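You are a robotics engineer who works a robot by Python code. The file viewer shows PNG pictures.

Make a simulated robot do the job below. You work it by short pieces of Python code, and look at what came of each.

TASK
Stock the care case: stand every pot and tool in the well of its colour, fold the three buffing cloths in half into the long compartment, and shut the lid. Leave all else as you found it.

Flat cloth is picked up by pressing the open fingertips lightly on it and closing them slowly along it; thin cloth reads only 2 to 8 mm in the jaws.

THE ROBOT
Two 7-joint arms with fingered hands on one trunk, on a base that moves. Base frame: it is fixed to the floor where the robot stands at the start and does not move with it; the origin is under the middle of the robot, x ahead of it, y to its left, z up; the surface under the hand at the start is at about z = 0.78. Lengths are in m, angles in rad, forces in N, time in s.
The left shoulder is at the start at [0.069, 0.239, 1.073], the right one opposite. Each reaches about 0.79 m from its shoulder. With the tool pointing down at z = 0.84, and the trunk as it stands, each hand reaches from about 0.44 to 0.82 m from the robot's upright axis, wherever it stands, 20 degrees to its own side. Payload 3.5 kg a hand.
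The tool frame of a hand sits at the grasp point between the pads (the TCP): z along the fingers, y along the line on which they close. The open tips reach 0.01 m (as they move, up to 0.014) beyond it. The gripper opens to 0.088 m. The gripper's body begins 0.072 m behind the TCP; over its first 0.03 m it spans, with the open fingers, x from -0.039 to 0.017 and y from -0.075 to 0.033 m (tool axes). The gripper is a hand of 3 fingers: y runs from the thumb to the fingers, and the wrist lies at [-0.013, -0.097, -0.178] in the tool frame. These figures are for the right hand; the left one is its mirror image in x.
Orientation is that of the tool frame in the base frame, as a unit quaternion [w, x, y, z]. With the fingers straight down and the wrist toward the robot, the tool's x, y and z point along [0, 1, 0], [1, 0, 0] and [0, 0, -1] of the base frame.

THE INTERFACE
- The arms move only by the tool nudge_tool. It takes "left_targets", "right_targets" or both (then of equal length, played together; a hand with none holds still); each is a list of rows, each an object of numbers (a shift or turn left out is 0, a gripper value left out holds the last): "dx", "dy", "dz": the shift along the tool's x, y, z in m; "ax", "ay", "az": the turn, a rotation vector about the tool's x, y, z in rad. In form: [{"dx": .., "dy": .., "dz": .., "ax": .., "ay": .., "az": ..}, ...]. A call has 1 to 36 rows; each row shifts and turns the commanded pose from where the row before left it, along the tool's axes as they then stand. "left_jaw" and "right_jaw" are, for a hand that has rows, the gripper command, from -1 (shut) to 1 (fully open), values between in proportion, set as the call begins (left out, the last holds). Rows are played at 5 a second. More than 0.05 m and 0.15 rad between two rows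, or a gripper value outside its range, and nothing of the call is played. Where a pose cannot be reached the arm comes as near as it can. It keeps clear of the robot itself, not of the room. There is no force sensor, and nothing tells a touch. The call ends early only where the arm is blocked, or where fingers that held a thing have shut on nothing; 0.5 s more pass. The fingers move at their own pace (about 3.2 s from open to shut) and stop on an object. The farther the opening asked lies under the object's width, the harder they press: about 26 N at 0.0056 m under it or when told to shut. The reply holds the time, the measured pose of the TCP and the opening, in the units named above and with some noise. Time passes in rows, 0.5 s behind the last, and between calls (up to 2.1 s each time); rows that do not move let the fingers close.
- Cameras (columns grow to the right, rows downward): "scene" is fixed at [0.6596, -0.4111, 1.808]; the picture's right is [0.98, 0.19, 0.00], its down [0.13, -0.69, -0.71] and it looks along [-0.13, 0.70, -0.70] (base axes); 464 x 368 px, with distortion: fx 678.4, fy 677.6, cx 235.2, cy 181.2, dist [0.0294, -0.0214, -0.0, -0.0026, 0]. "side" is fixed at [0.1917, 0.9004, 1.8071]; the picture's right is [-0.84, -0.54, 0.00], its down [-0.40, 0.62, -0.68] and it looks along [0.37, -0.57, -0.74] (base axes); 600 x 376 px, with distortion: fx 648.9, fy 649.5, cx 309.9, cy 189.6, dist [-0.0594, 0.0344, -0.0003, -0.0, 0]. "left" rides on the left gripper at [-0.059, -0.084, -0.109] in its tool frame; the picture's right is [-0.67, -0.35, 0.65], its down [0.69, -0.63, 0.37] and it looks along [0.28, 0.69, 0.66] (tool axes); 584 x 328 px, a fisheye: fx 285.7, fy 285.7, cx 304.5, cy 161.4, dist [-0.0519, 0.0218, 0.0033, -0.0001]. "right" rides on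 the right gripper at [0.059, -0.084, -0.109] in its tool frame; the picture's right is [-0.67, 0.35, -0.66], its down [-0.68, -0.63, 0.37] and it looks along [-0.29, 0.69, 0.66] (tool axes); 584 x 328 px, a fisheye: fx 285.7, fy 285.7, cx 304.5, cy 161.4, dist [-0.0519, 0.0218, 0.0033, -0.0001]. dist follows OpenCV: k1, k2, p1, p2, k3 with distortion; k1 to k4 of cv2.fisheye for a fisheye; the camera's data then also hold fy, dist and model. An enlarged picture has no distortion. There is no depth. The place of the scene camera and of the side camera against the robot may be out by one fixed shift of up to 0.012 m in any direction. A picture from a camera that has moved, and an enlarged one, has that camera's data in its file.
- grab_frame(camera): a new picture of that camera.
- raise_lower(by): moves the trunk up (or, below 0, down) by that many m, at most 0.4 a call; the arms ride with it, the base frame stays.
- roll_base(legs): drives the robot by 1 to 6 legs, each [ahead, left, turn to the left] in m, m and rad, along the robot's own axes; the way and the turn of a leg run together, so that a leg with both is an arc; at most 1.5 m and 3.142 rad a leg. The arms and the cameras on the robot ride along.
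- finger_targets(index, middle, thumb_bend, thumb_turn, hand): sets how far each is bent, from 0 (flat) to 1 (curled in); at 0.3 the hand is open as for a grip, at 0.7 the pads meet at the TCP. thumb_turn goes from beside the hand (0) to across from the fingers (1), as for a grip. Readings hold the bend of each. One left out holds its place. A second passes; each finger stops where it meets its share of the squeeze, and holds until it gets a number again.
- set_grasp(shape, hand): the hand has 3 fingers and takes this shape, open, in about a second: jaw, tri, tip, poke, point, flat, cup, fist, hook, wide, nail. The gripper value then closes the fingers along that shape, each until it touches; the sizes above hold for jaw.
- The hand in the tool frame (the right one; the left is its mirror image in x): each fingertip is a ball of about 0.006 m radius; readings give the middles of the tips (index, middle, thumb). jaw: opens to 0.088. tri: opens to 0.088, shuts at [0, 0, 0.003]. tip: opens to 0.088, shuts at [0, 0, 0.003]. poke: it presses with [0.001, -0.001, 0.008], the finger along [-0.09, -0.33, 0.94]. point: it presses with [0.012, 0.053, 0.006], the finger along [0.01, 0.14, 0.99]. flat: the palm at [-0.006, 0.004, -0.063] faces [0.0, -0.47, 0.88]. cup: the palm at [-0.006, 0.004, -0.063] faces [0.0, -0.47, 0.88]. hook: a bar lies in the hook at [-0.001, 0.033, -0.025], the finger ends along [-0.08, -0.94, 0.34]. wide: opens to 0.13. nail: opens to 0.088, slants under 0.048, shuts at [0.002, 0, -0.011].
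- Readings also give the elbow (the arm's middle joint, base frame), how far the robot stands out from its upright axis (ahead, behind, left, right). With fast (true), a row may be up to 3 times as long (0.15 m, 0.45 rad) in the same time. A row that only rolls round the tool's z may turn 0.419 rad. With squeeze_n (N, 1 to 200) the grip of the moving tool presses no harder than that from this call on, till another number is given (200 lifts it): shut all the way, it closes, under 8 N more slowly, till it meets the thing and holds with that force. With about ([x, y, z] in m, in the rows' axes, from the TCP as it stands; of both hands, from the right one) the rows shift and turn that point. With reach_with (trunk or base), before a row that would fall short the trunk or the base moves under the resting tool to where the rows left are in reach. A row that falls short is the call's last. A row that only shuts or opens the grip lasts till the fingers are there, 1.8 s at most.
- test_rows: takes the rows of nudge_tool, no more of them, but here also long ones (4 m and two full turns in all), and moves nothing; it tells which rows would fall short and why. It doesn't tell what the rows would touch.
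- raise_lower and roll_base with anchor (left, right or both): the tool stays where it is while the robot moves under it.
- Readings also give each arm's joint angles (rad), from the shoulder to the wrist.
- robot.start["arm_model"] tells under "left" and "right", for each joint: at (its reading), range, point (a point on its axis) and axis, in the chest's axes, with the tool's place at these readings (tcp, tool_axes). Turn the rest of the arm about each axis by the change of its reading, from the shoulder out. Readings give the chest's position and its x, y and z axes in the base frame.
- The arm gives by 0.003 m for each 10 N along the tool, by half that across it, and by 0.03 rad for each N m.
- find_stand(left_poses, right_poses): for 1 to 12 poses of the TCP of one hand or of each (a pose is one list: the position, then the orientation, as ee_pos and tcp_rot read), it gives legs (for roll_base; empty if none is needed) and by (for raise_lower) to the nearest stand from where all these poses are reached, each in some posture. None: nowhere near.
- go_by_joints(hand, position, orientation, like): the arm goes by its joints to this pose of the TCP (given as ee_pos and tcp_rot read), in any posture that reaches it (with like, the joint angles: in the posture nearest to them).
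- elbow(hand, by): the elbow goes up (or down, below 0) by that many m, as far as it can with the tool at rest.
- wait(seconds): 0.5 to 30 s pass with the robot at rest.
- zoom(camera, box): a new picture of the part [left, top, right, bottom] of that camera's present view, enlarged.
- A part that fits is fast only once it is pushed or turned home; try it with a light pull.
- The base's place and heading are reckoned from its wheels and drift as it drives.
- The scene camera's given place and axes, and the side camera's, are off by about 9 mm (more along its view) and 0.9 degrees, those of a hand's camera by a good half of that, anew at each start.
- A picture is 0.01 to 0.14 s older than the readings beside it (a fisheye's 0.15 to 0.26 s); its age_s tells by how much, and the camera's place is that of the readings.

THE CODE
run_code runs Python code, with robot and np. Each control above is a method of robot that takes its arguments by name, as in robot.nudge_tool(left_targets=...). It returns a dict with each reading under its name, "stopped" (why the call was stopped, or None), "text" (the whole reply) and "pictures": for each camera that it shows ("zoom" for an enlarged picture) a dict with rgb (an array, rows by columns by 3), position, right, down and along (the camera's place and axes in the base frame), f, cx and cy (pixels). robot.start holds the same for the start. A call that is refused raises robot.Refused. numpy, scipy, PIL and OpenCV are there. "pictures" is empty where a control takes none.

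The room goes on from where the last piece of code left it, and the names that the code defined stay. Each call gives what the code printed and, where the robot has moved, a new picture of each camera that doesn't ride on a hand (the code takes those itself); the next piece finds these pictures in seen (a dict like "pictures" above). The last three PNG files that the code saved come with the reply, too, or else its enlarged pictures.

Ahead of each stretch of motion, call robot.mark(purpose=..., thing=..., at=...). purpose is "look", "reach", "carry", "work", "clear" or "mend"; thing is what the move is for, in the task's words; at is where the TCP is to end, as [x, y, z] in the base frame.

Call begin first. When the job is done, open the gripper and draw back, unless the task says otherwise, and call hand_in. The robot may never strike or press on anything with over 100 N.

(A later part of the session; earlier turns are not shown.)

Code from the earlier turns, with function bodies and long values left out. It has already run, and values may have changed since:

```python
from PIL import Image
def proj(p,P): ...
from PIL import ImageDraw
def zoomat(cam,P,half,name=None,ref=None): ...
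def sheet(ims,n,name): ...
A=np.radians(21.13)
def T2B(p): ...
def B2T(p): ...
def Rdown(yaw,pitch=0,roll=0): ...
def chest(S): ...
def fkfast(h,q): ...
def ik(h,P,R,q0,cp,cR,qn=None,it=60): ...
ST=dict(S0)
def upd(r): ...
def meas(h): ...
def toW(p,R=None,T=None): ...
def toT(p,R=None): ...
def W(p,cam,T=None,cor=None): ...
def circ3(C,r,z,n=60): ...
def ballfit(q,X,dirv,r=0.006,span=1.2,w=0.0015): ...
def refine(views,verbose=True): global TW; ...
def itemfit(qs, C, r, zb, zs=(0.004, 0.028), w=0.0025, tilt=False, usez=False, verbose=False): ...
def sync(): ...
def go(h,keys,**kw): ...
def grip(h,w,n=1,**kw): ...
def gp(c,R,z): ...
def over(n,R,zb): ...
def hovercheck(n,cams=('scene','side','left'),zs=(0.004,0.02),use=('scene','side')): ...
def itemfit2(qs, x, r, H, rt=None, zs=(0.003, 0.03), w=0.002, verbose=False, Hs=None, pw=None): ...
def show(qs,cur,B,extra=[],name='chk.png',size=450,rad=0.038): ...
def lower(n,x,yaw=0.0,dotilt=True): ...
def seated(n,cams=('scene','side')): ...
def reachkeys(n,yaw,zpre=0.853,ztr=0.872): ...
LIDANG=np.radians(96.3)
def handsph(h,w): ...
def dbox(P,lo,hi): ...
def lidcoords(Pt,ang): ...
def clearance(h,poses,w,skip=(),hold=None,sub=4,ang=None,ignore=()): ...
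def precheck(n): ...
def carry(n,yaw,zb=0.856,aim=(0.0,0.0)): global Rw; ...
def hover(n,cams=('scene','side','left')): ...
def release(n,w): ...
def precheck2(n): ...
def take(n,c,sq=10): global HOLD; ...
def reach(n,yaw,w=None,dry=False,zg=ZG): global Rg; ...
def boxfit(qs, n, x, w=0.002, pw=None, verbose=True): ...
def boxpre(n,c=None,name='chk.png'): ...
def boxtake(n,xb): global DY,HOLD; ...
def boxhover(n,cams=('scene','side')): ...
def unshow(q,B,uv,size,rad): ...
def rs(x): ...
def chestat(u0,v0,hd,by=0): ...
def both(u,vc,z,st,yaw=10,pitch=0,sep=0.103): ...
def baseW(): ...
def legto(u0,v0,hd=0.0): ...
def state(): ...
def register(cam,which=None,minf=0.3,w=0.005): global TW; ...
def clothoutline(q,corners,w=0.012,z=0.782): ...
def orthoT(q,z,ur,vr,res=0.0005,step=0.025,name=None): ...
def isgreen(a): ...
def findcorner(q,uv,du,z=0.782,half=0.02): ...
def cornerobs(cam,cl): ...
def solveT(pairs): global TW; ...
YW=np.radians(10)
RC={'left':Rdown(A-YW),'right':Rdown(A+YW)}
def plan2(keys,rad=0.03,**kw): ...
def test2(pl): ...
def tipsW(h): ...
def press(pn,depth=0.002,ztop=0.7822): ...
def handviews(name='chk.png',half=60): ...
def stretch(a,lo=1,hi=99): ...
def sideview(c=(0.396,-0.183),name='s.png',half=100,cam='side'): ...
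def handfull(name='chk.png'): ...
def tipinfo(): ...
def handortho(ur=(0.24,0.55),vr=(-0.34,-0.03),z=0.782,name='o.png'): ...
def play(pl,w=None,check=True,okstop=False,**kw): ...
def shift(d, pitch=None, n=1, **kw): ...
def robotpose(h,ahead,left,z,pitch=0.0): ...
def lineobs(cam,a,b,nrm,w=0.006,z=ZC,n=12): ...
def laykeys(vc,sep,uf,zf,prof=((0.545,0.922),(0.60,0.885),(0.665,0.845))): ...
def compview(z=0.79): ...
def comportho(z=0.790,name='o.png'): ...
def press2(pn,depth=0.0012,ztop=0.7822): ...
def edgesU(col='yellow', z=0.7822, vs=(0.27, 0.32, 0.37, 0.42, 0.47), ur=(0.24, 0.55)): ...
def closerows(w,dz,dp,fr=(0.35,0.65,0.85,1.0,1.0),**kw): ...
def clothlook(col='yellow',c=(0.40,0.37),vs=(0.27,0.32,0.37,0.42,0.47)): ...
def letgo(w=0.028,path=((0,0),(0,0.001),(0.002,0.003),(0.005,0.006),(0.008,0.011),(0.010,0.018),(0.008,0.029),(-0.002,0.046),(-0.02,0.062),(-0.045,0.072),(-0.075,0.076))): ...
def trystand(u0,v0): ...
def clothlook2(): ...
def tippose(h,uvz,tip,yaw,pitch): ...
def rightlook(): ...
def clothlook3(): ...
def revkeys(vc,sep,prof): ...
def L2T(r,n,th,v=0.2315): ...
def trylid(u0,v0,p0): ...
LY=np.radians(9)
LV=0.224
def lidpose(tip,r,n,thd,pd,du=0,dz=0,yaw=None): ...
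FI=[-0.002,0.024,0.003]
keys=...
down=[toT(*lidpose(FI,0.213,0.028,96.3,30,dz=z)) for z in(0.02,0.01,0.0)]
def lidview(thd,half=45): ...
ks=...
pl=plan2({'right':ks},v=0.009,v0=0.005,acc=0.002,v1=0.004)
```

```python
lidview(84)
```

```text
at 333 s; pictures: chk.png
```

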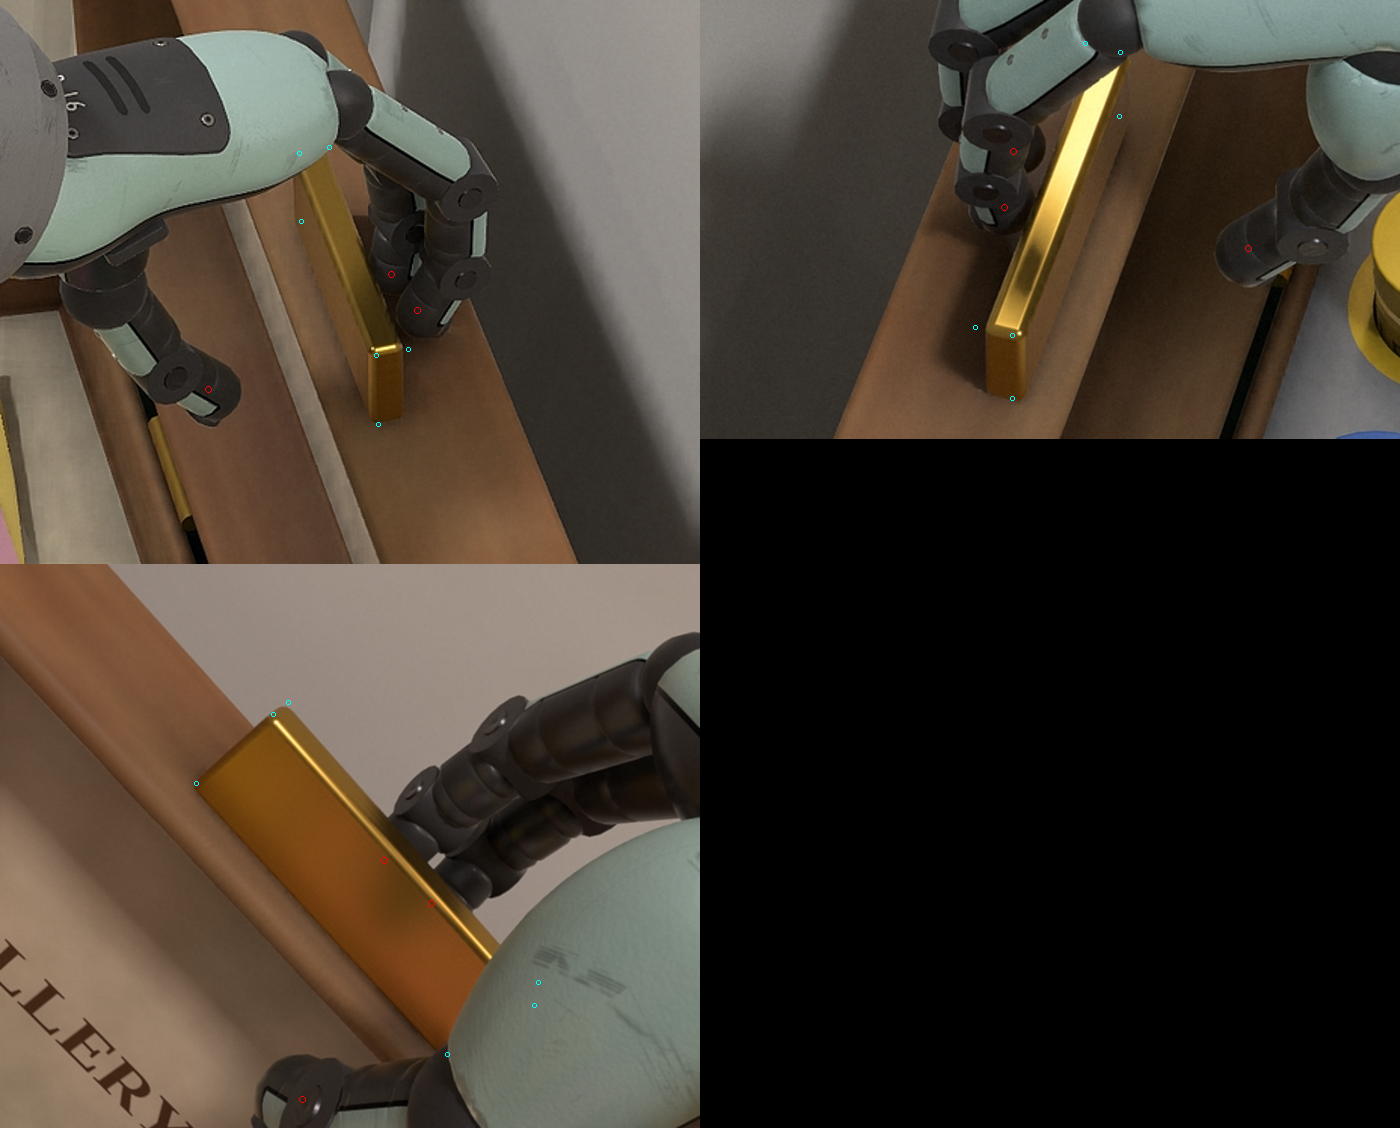

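```python
MID=[0,0,0.003]
ks=[lidpose(MID,r_,0.0125,t,p,yaw=y)+(0.003,) for r_,t,p,y in((0.2105,78,20,8),(0.2125,73,20,7),(0.2128,67,24,6),(0.2128,60,30,5),(0.2128,52,38,4),(0.2128,45,45,4))]
pl=plan2({'right':ks},v=0.013,v0=0.004,acc=0.002,v1=0.005); print(len(pl['right']))
play(pl,w=0.021,okstop=True,squeeze_n=15); tipinfo(); print(lidcoords(tipsW('right'),np.radians(45)))
lidview(44)
```

```text
14
right 14 rows t 338.9 tcpT [0.6162 0.2231 0.9765] err mm [ 0.2 -0.7 -0.4] rot [0.001 0.002 0.002] w 0.0226 elbow [ 0.35 -0.08  1.02]
left 0.0815 [[-0.0048, 0.0477, 0.0026], [0.0087, 0.0497, 0.003], [0.0005, -0.0504, 0.0005]] bottoms [0.936  0.9357 0.9381]
right 0.0226 [[0.005, 0.0156, 0.003], [-0.0103, 0.0168, 0.0031], [-0.0004, -0.018, 0.0023]] bottoms [0.9794 0.9802 0.9562]
[[ 0.2128  0.2291  0.0275]
 [ 0.2119  0.2139  0.0295]
 [ 0.2132  0.222  -0.0058]]
at 343 s; pictures: scene, side, chk.png
```

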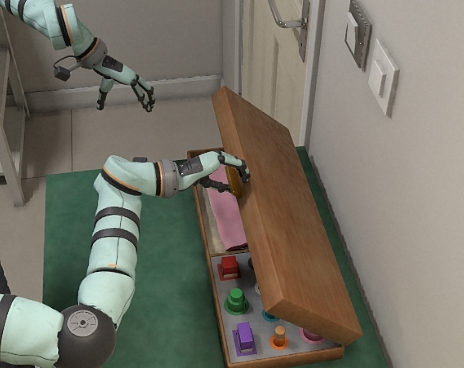

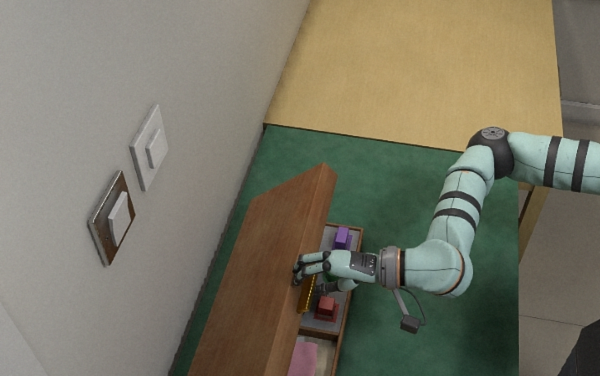

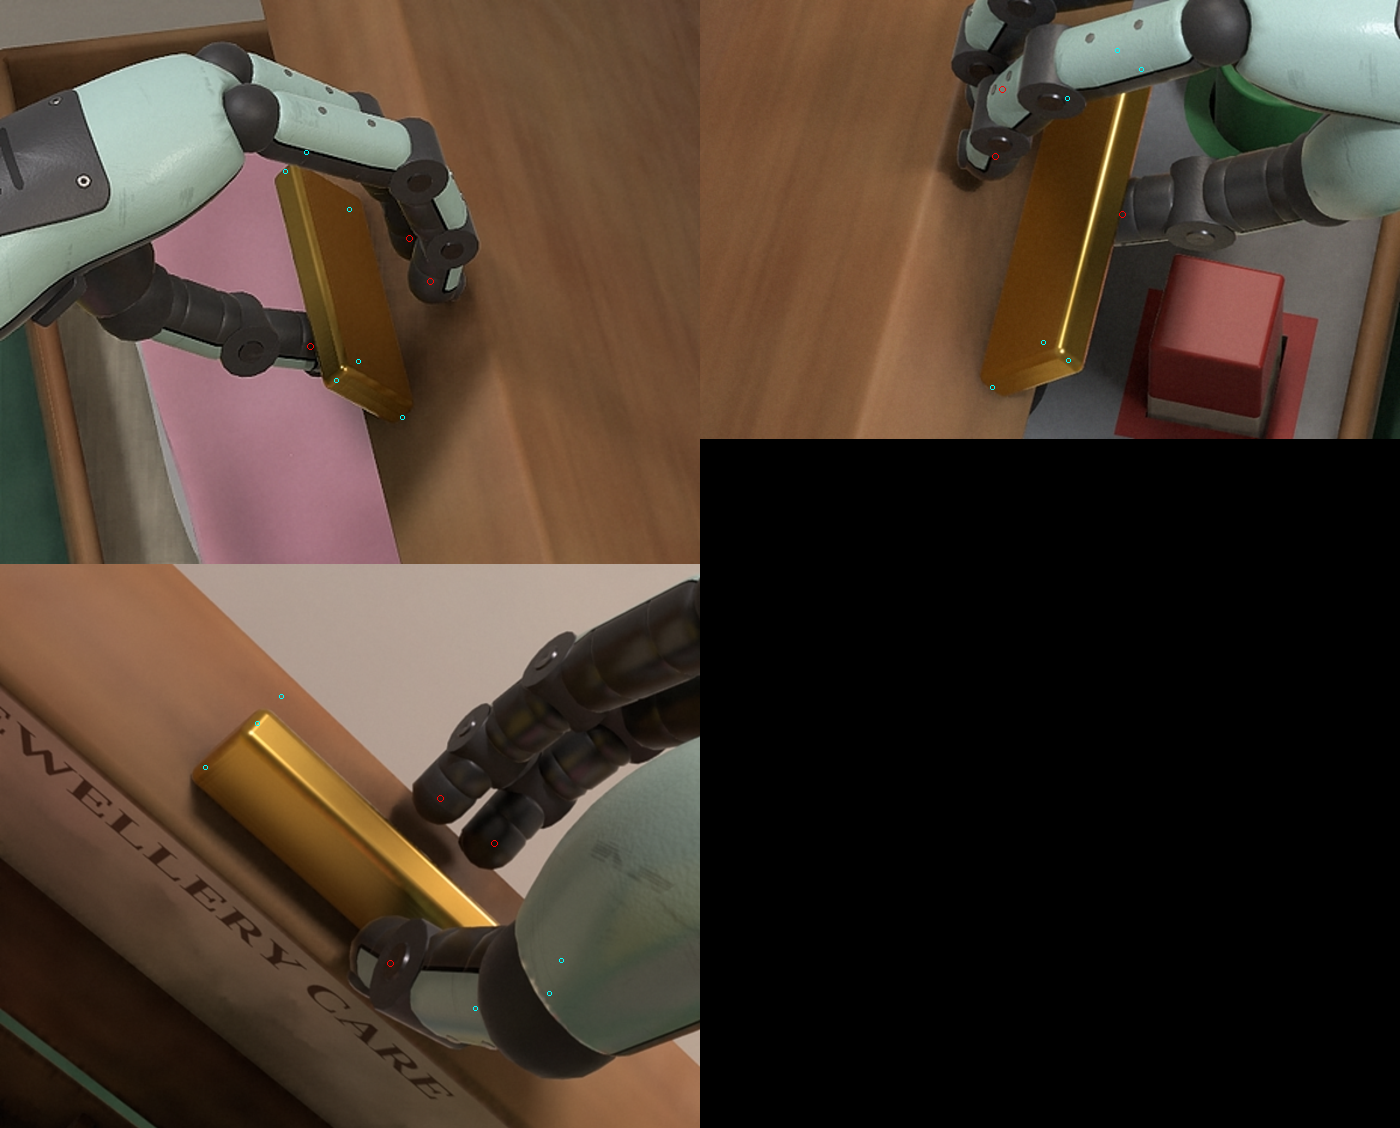

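```python
r=upd(robot.finger_targets(index=0.25,middle=0.25,hand='right')); tipinfo()
THB=np.array(ST['right_fingertips'][2]); print(lidcoords(tipsW('right'),np.radians(43)))
ks=[lidpose(THB,0.2128,0.003,t,p,yaw=4)+(0.003,) for t,p in((38,46),(31,47),(24,48),(17,49),(10,50),(5,50),(0,50),(-1.6,50))]
pl=plan2({'right':ks},v=0.014,v0=0.005,acc=0.0012,v1=0.002); print(len(pl['right']))
cp,cR=chest(ST); o=ik('right',*pl['right'][-1],ST['right_joint angles'],cp,cR); p,r_,pts,axs=fkfast('right',o[0]); print(o[0].round(2),B2T(toW(cp+pts[3]@cR.T)),B2T(toW(cp+pts[5]@cR.T)))
print(test2(pl)); print(clearance('right',pl['right'],0.024,ang=np.radians(96),ignore=('lidR','lidL','lidrear','lidfront','lidtop','tab')))
P,R=toW(*pl['right'][-1]); print(B2T(P+np.array(ST['right_fingertips'])@R.T))
```

```text
left 0.0815 [[-0.0048, 0.0477, 0.0026], [0.0087, 0.0497, 0.003], [0.0005, -0.0504, 0.0005]] bottoms [0.9359 0.9356 0.938 ]
right 0.049 [[0.0055, 0.0465, 0.0023], [-0.0085, 0.0493, 0.0053], [0.0, -0.0172, 0.0022]] bottoms [1.0017 1.0015 0.9568]
[[0.2113 0.231  0.0658]
 [0.2074 0.2173 0.0692]
 [0.2133 0.2224 0.0025]]
19
[ 1.19  0.54 -1.36  1.76 -0.01 -1.69  2.23] [ 0.3108 -0.0792  0.9241] [0.3594 0.1982 0.8673]
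every row is in reach
right fingertips at the last pose, as now bent (base frame): [[0.462, 0.431, 0.863], [0.473, 0.42, 0.87], [0.427, 0.408, 0.812]]
[('front', 5), ('block', 17), ('table', 23), ('red', 36)]
[[0.5877 0.2323 0.8613]
 [0.5928 0.2187 0.8615]
 [0.5472 0.224  0.8126]]
at 347 s; pictures: scene, side
```

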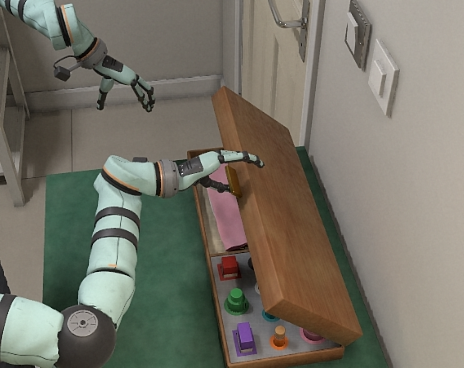

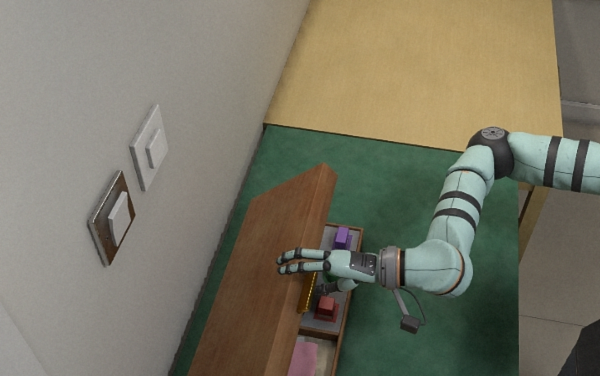

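```python
ks=[lidpose(THB,0.2130,0.003,t,p,yaw=4)+(0.003,) for t,p in((38,46),(31,47.5),(24,49),(17,50.5),(10,52),(5,52.5),(0,53),(-1.1,53))]
pl=plan2({'right':ks},v=0.014,v0=0.005,acc=0.0012,v1=0.002); print(len(pl['right']))
print(clearance('right',pl['right'],0.024,ang=np.radians(96),ignore=('lidR','lidL','lidrear','lidfront','lidtop','tab')))
play(pl,okstop=True); tipinfo(); print(tipsW('right'))
lidview(0)
```

```text
19
[('front', 5), ('block', 18), ('table', 18), ('red', 37)]
right 19 rows t 353.4 tcpT [0.5562 0.2246 0.8294] err mm [ 0.6  0.2 -0.1] rot [-0.001 -0.003 -0.007] w 0.057 elbow [ 0.31 -0.08  0.92]
left 0.0815 [[-0.0048, 0.0477, 0.0026], [0.0087, 0.0497, 0.003], [0.0005, -0.0504, 0.0005]] bottoms [0.9359 0.9356 0.938 ]
right 0.057 [[0.006, 0.0546, -0.0005], [-0.0085, 0.0571, 0.0024], [-0.0001, -0.0178, 0.0031]] bottoms [0.8674 0.8677 0.8073]
[[0.5881 0.2327 0.8734]
 [0.5928 0.2185 0.8737]
 [0.548  0.2239 0.8133]]
at 357 s; pictures: scene, side, chk.png
```

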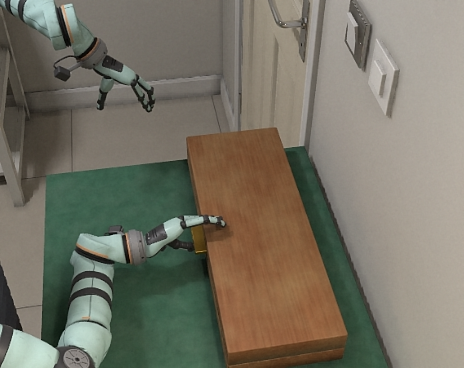

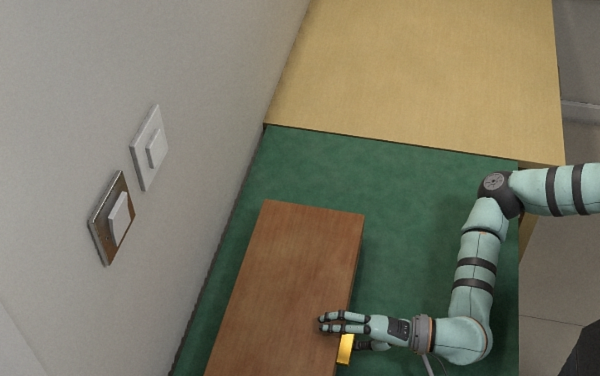

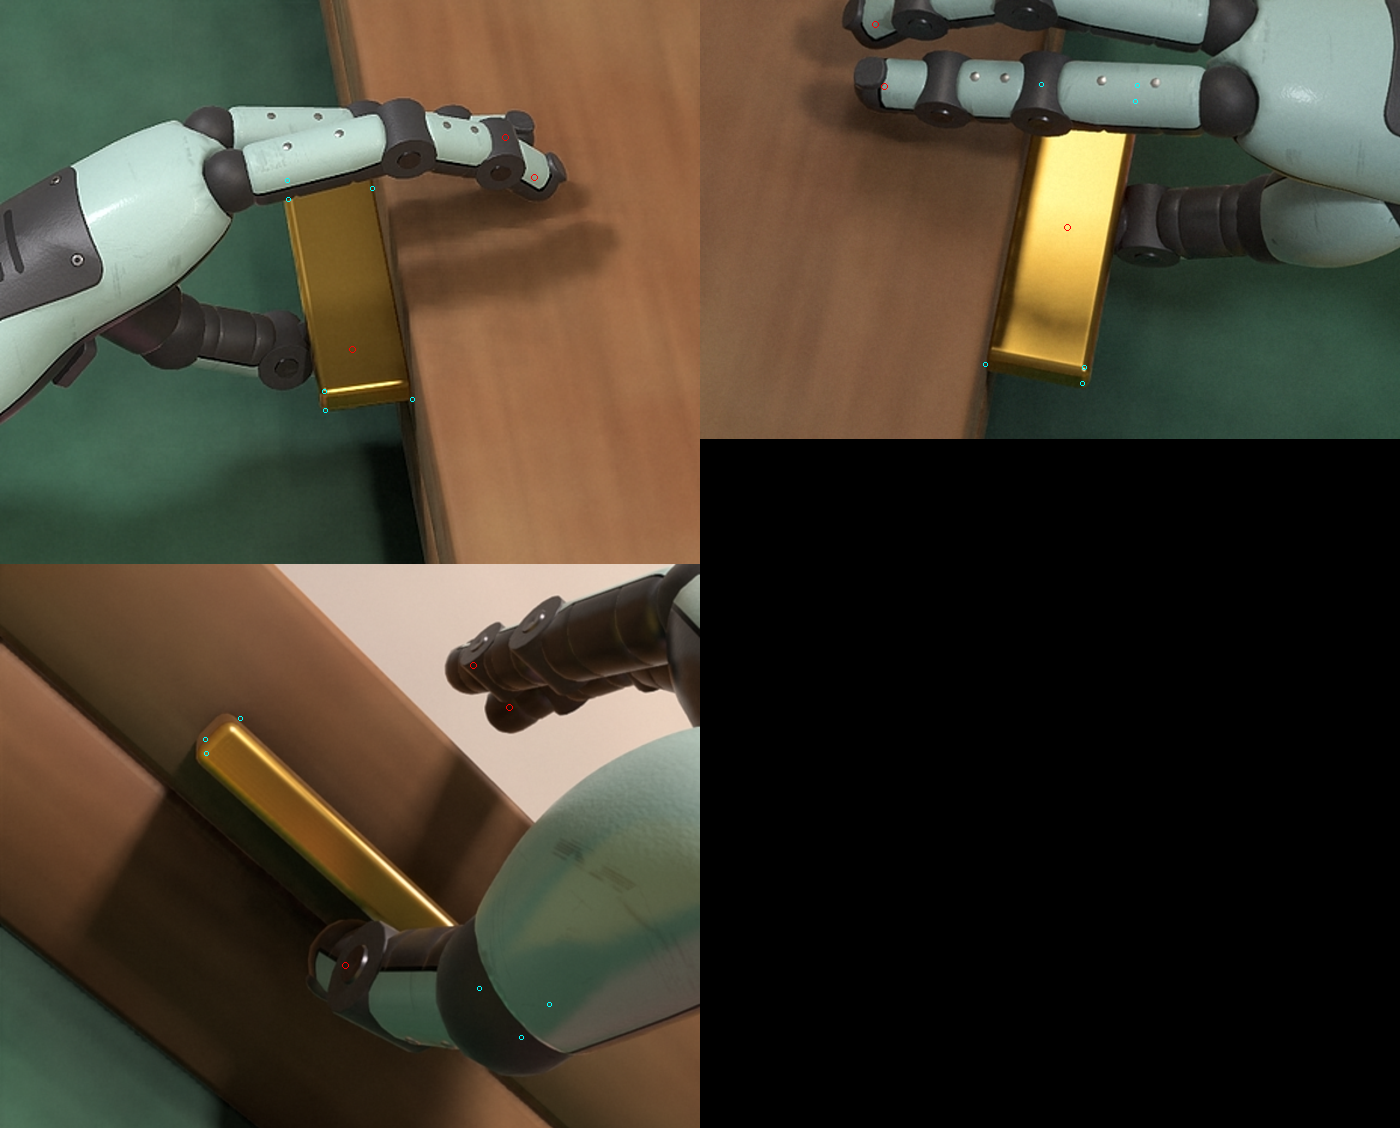

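```python
sync(); P,R=toW(*meas('right'))
robot.mark(purpose='clear',thing='lid',at=[float(x) for x in T2B([0.44,0.16,0.94])])
pl={'right':[toT(P+T2B([du,0,dz]),R) for du,dz in((-0.004,0),(-0.013,0),(-0.026,0.003),(-0.040,0.013),(-0.053,0.028))]}
play(pl,okstop=True)
pl=plan2({'right':[(T2B([0.475,0.20,0.895]),Rdown(A+np.radians(6),np.radians(35)),0.03),(T2B([0.44,0.16,0.94]),Rdown(A+YW,np.radians(12)),0.0)]},v=0.022,v0=0.018,acc=0.004,v1=0.004)
print(clearance('right',pl['right'],0.088,ang=0.0))
play(pl,w=0.088,okstop=True); state()
```

```text
right 5 rows t 360.1 tcpT [0.5033 0.2245 0.8575] err mm [ 0.1 -0.1  0.1] rot [-0.     0.001  0.003] w 0.0561 elbow [ 0.3  -0.09  0.91]
[('table', 31), ('lidfront', 42), ('lidtop', 42), ('tab', 58)]
right 8 rows t 362.9 tcpT [0.44   0.1595 0.9393] err mm [ 0.2 -0.5 -0.7] rot [ 0.003 -0.002  0.002] w 0.0855 elbow [ 0.31 -0.14  0.97]
base [-0.0412  0.2274] 0.0036 chest 1.0755 t 362.9
left [0.4404 0.5101 0.9445] yaw -10.3 w 0.0815 q [1.131, 1.681, -0.745, 2.276, 1.639, -1.286, 1.239] el [0.15  0.752 1.128]
right [0.44   0.1595 0.9393] yaw 10.1 w 0.0855 q [1.197, 0.74, -0.721, 2.344, 1.415, -2.304, 2.016] el [ 0.31  -0.136  0.969]
at 363 s; pictures: scene, side
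```

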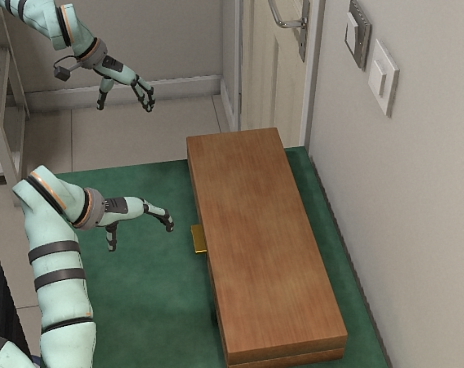

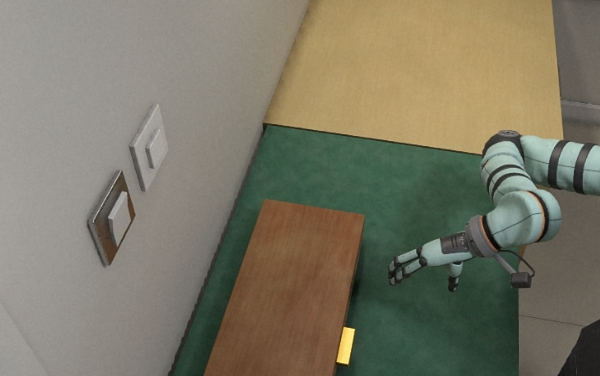

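```python
ims=[]
for cam,c,half in(('scene',[0.66,-0.036,0.815],70),('scene',[0.66,0.42,0.83],70),('side',[0.62,0.05,0.83],80),('right',[0.559,0.23,0.815],110),('left',[0.559,0.42,0.815],110)):
    ref=W(robot.grab_frame(camera=cam)['pictures'][cam],cam)
    try:
        q=W(zoomat(cam,T2B(c),half,ref=ref),cam); k=600/q['rgb'].shape[1]; im=Image.fromarray(q['rgb']).resize((600,int(q['rgb'].shape[0]*k)),Image.BICUBIC); d=ImageDraw.Draw(im)
        for u in(0.559,0.758):
            for v in(-0.036,0.498):
                for z in(0.815,0.8565):
                    x,y=proj(q,T2B([u,v,z]))[0]*k; d.ellipse([x-2,y-2,x+2,y+2],outline='cyan')
        ims.append(im)
    except Exception as e: print(cam,e)
sheet(ims,3,'chk.png')
a=robot.start['pictures']; now={c:robot.grab_frame(camera=c)['pictures'][c]['rgb'] for c in('scene','side')}
sheet([Image.fromarray(a['scene']['rgb']).resize((600,476)),Image.fromarray(now['scene']).resize((600,476)),Image.fromarray(a['side']['rgb']),Image.fromarray(now['side'])],2,'o.png')
```

```text
at 373 s; pictures: chk.png, o.png
```

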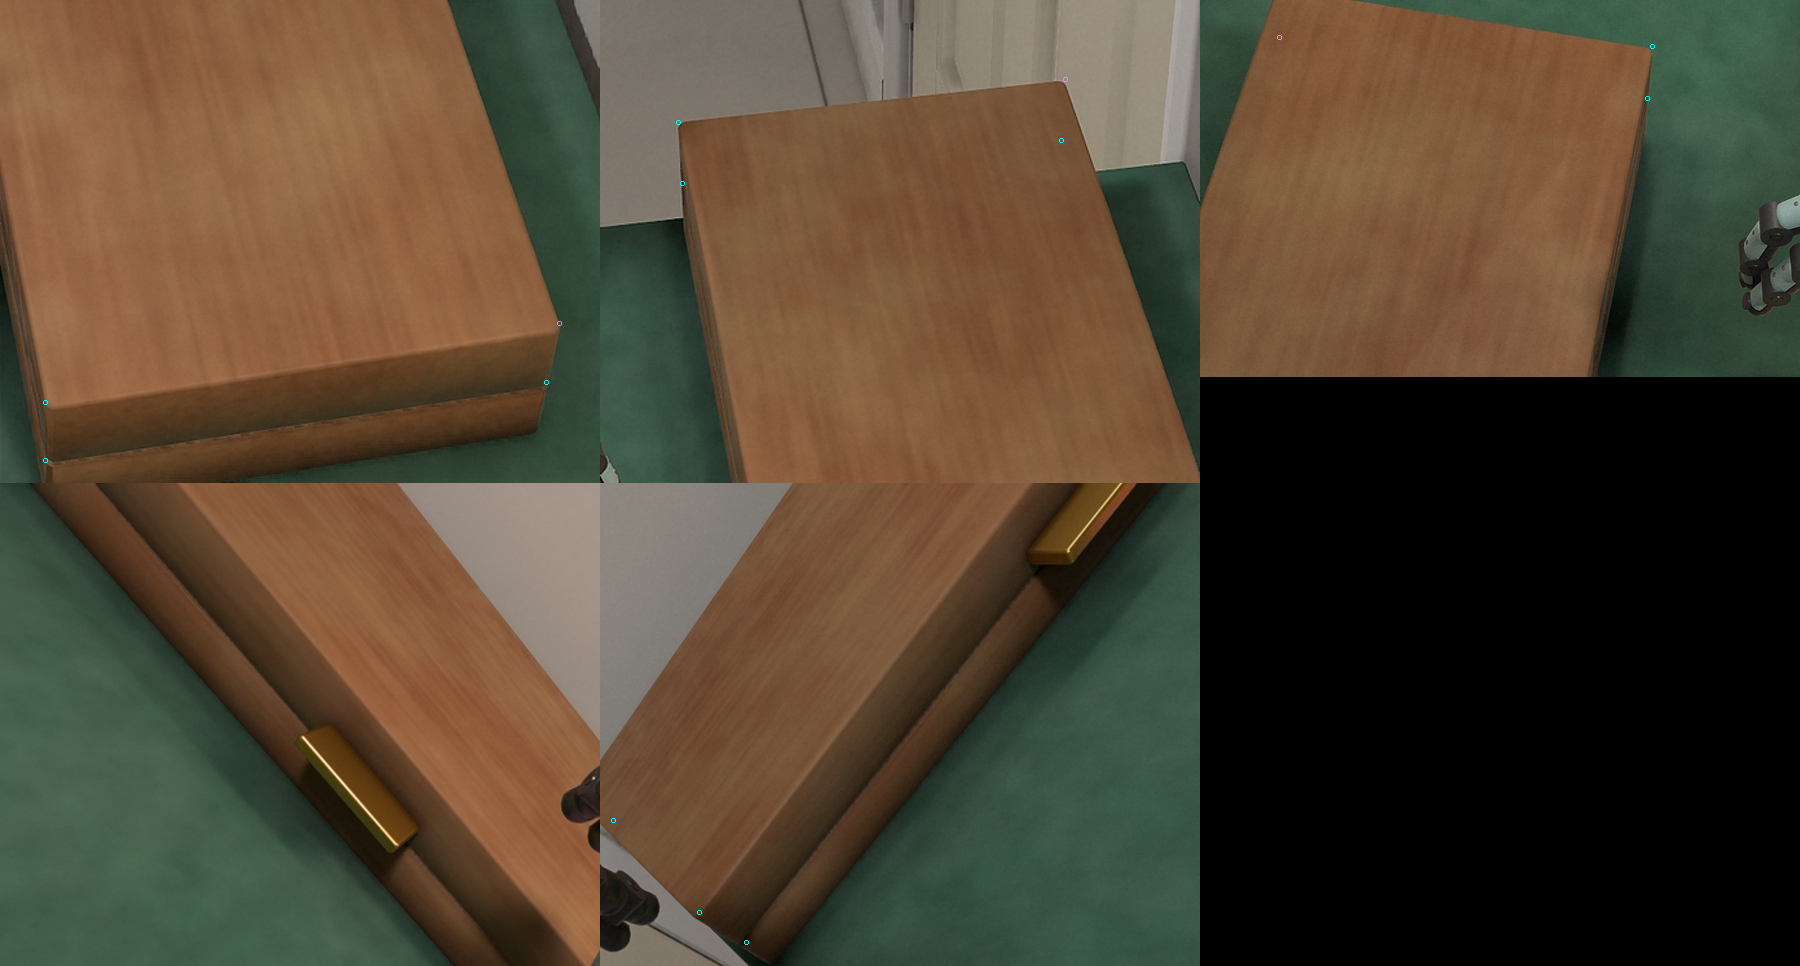

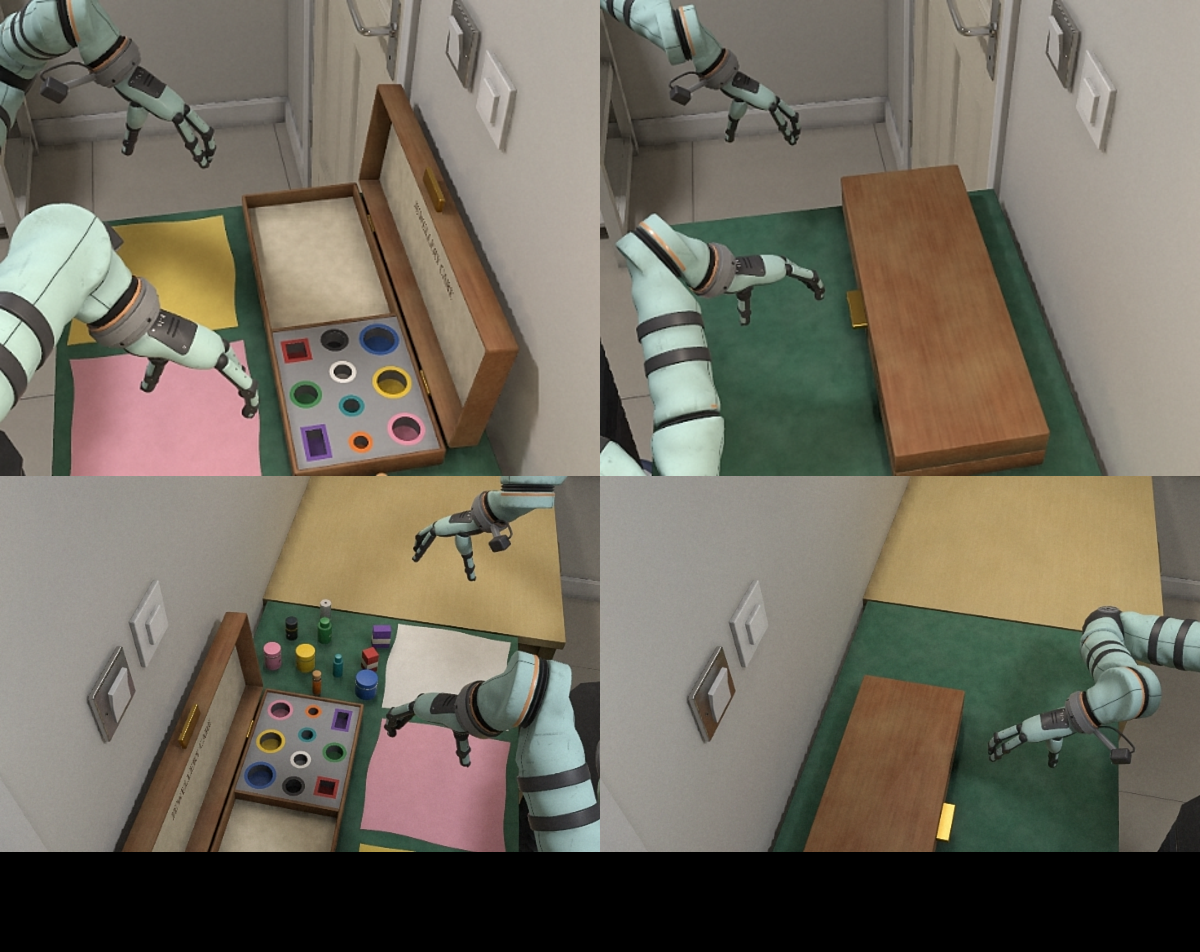

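Request:
hand_in()

```text
Handed in.
```

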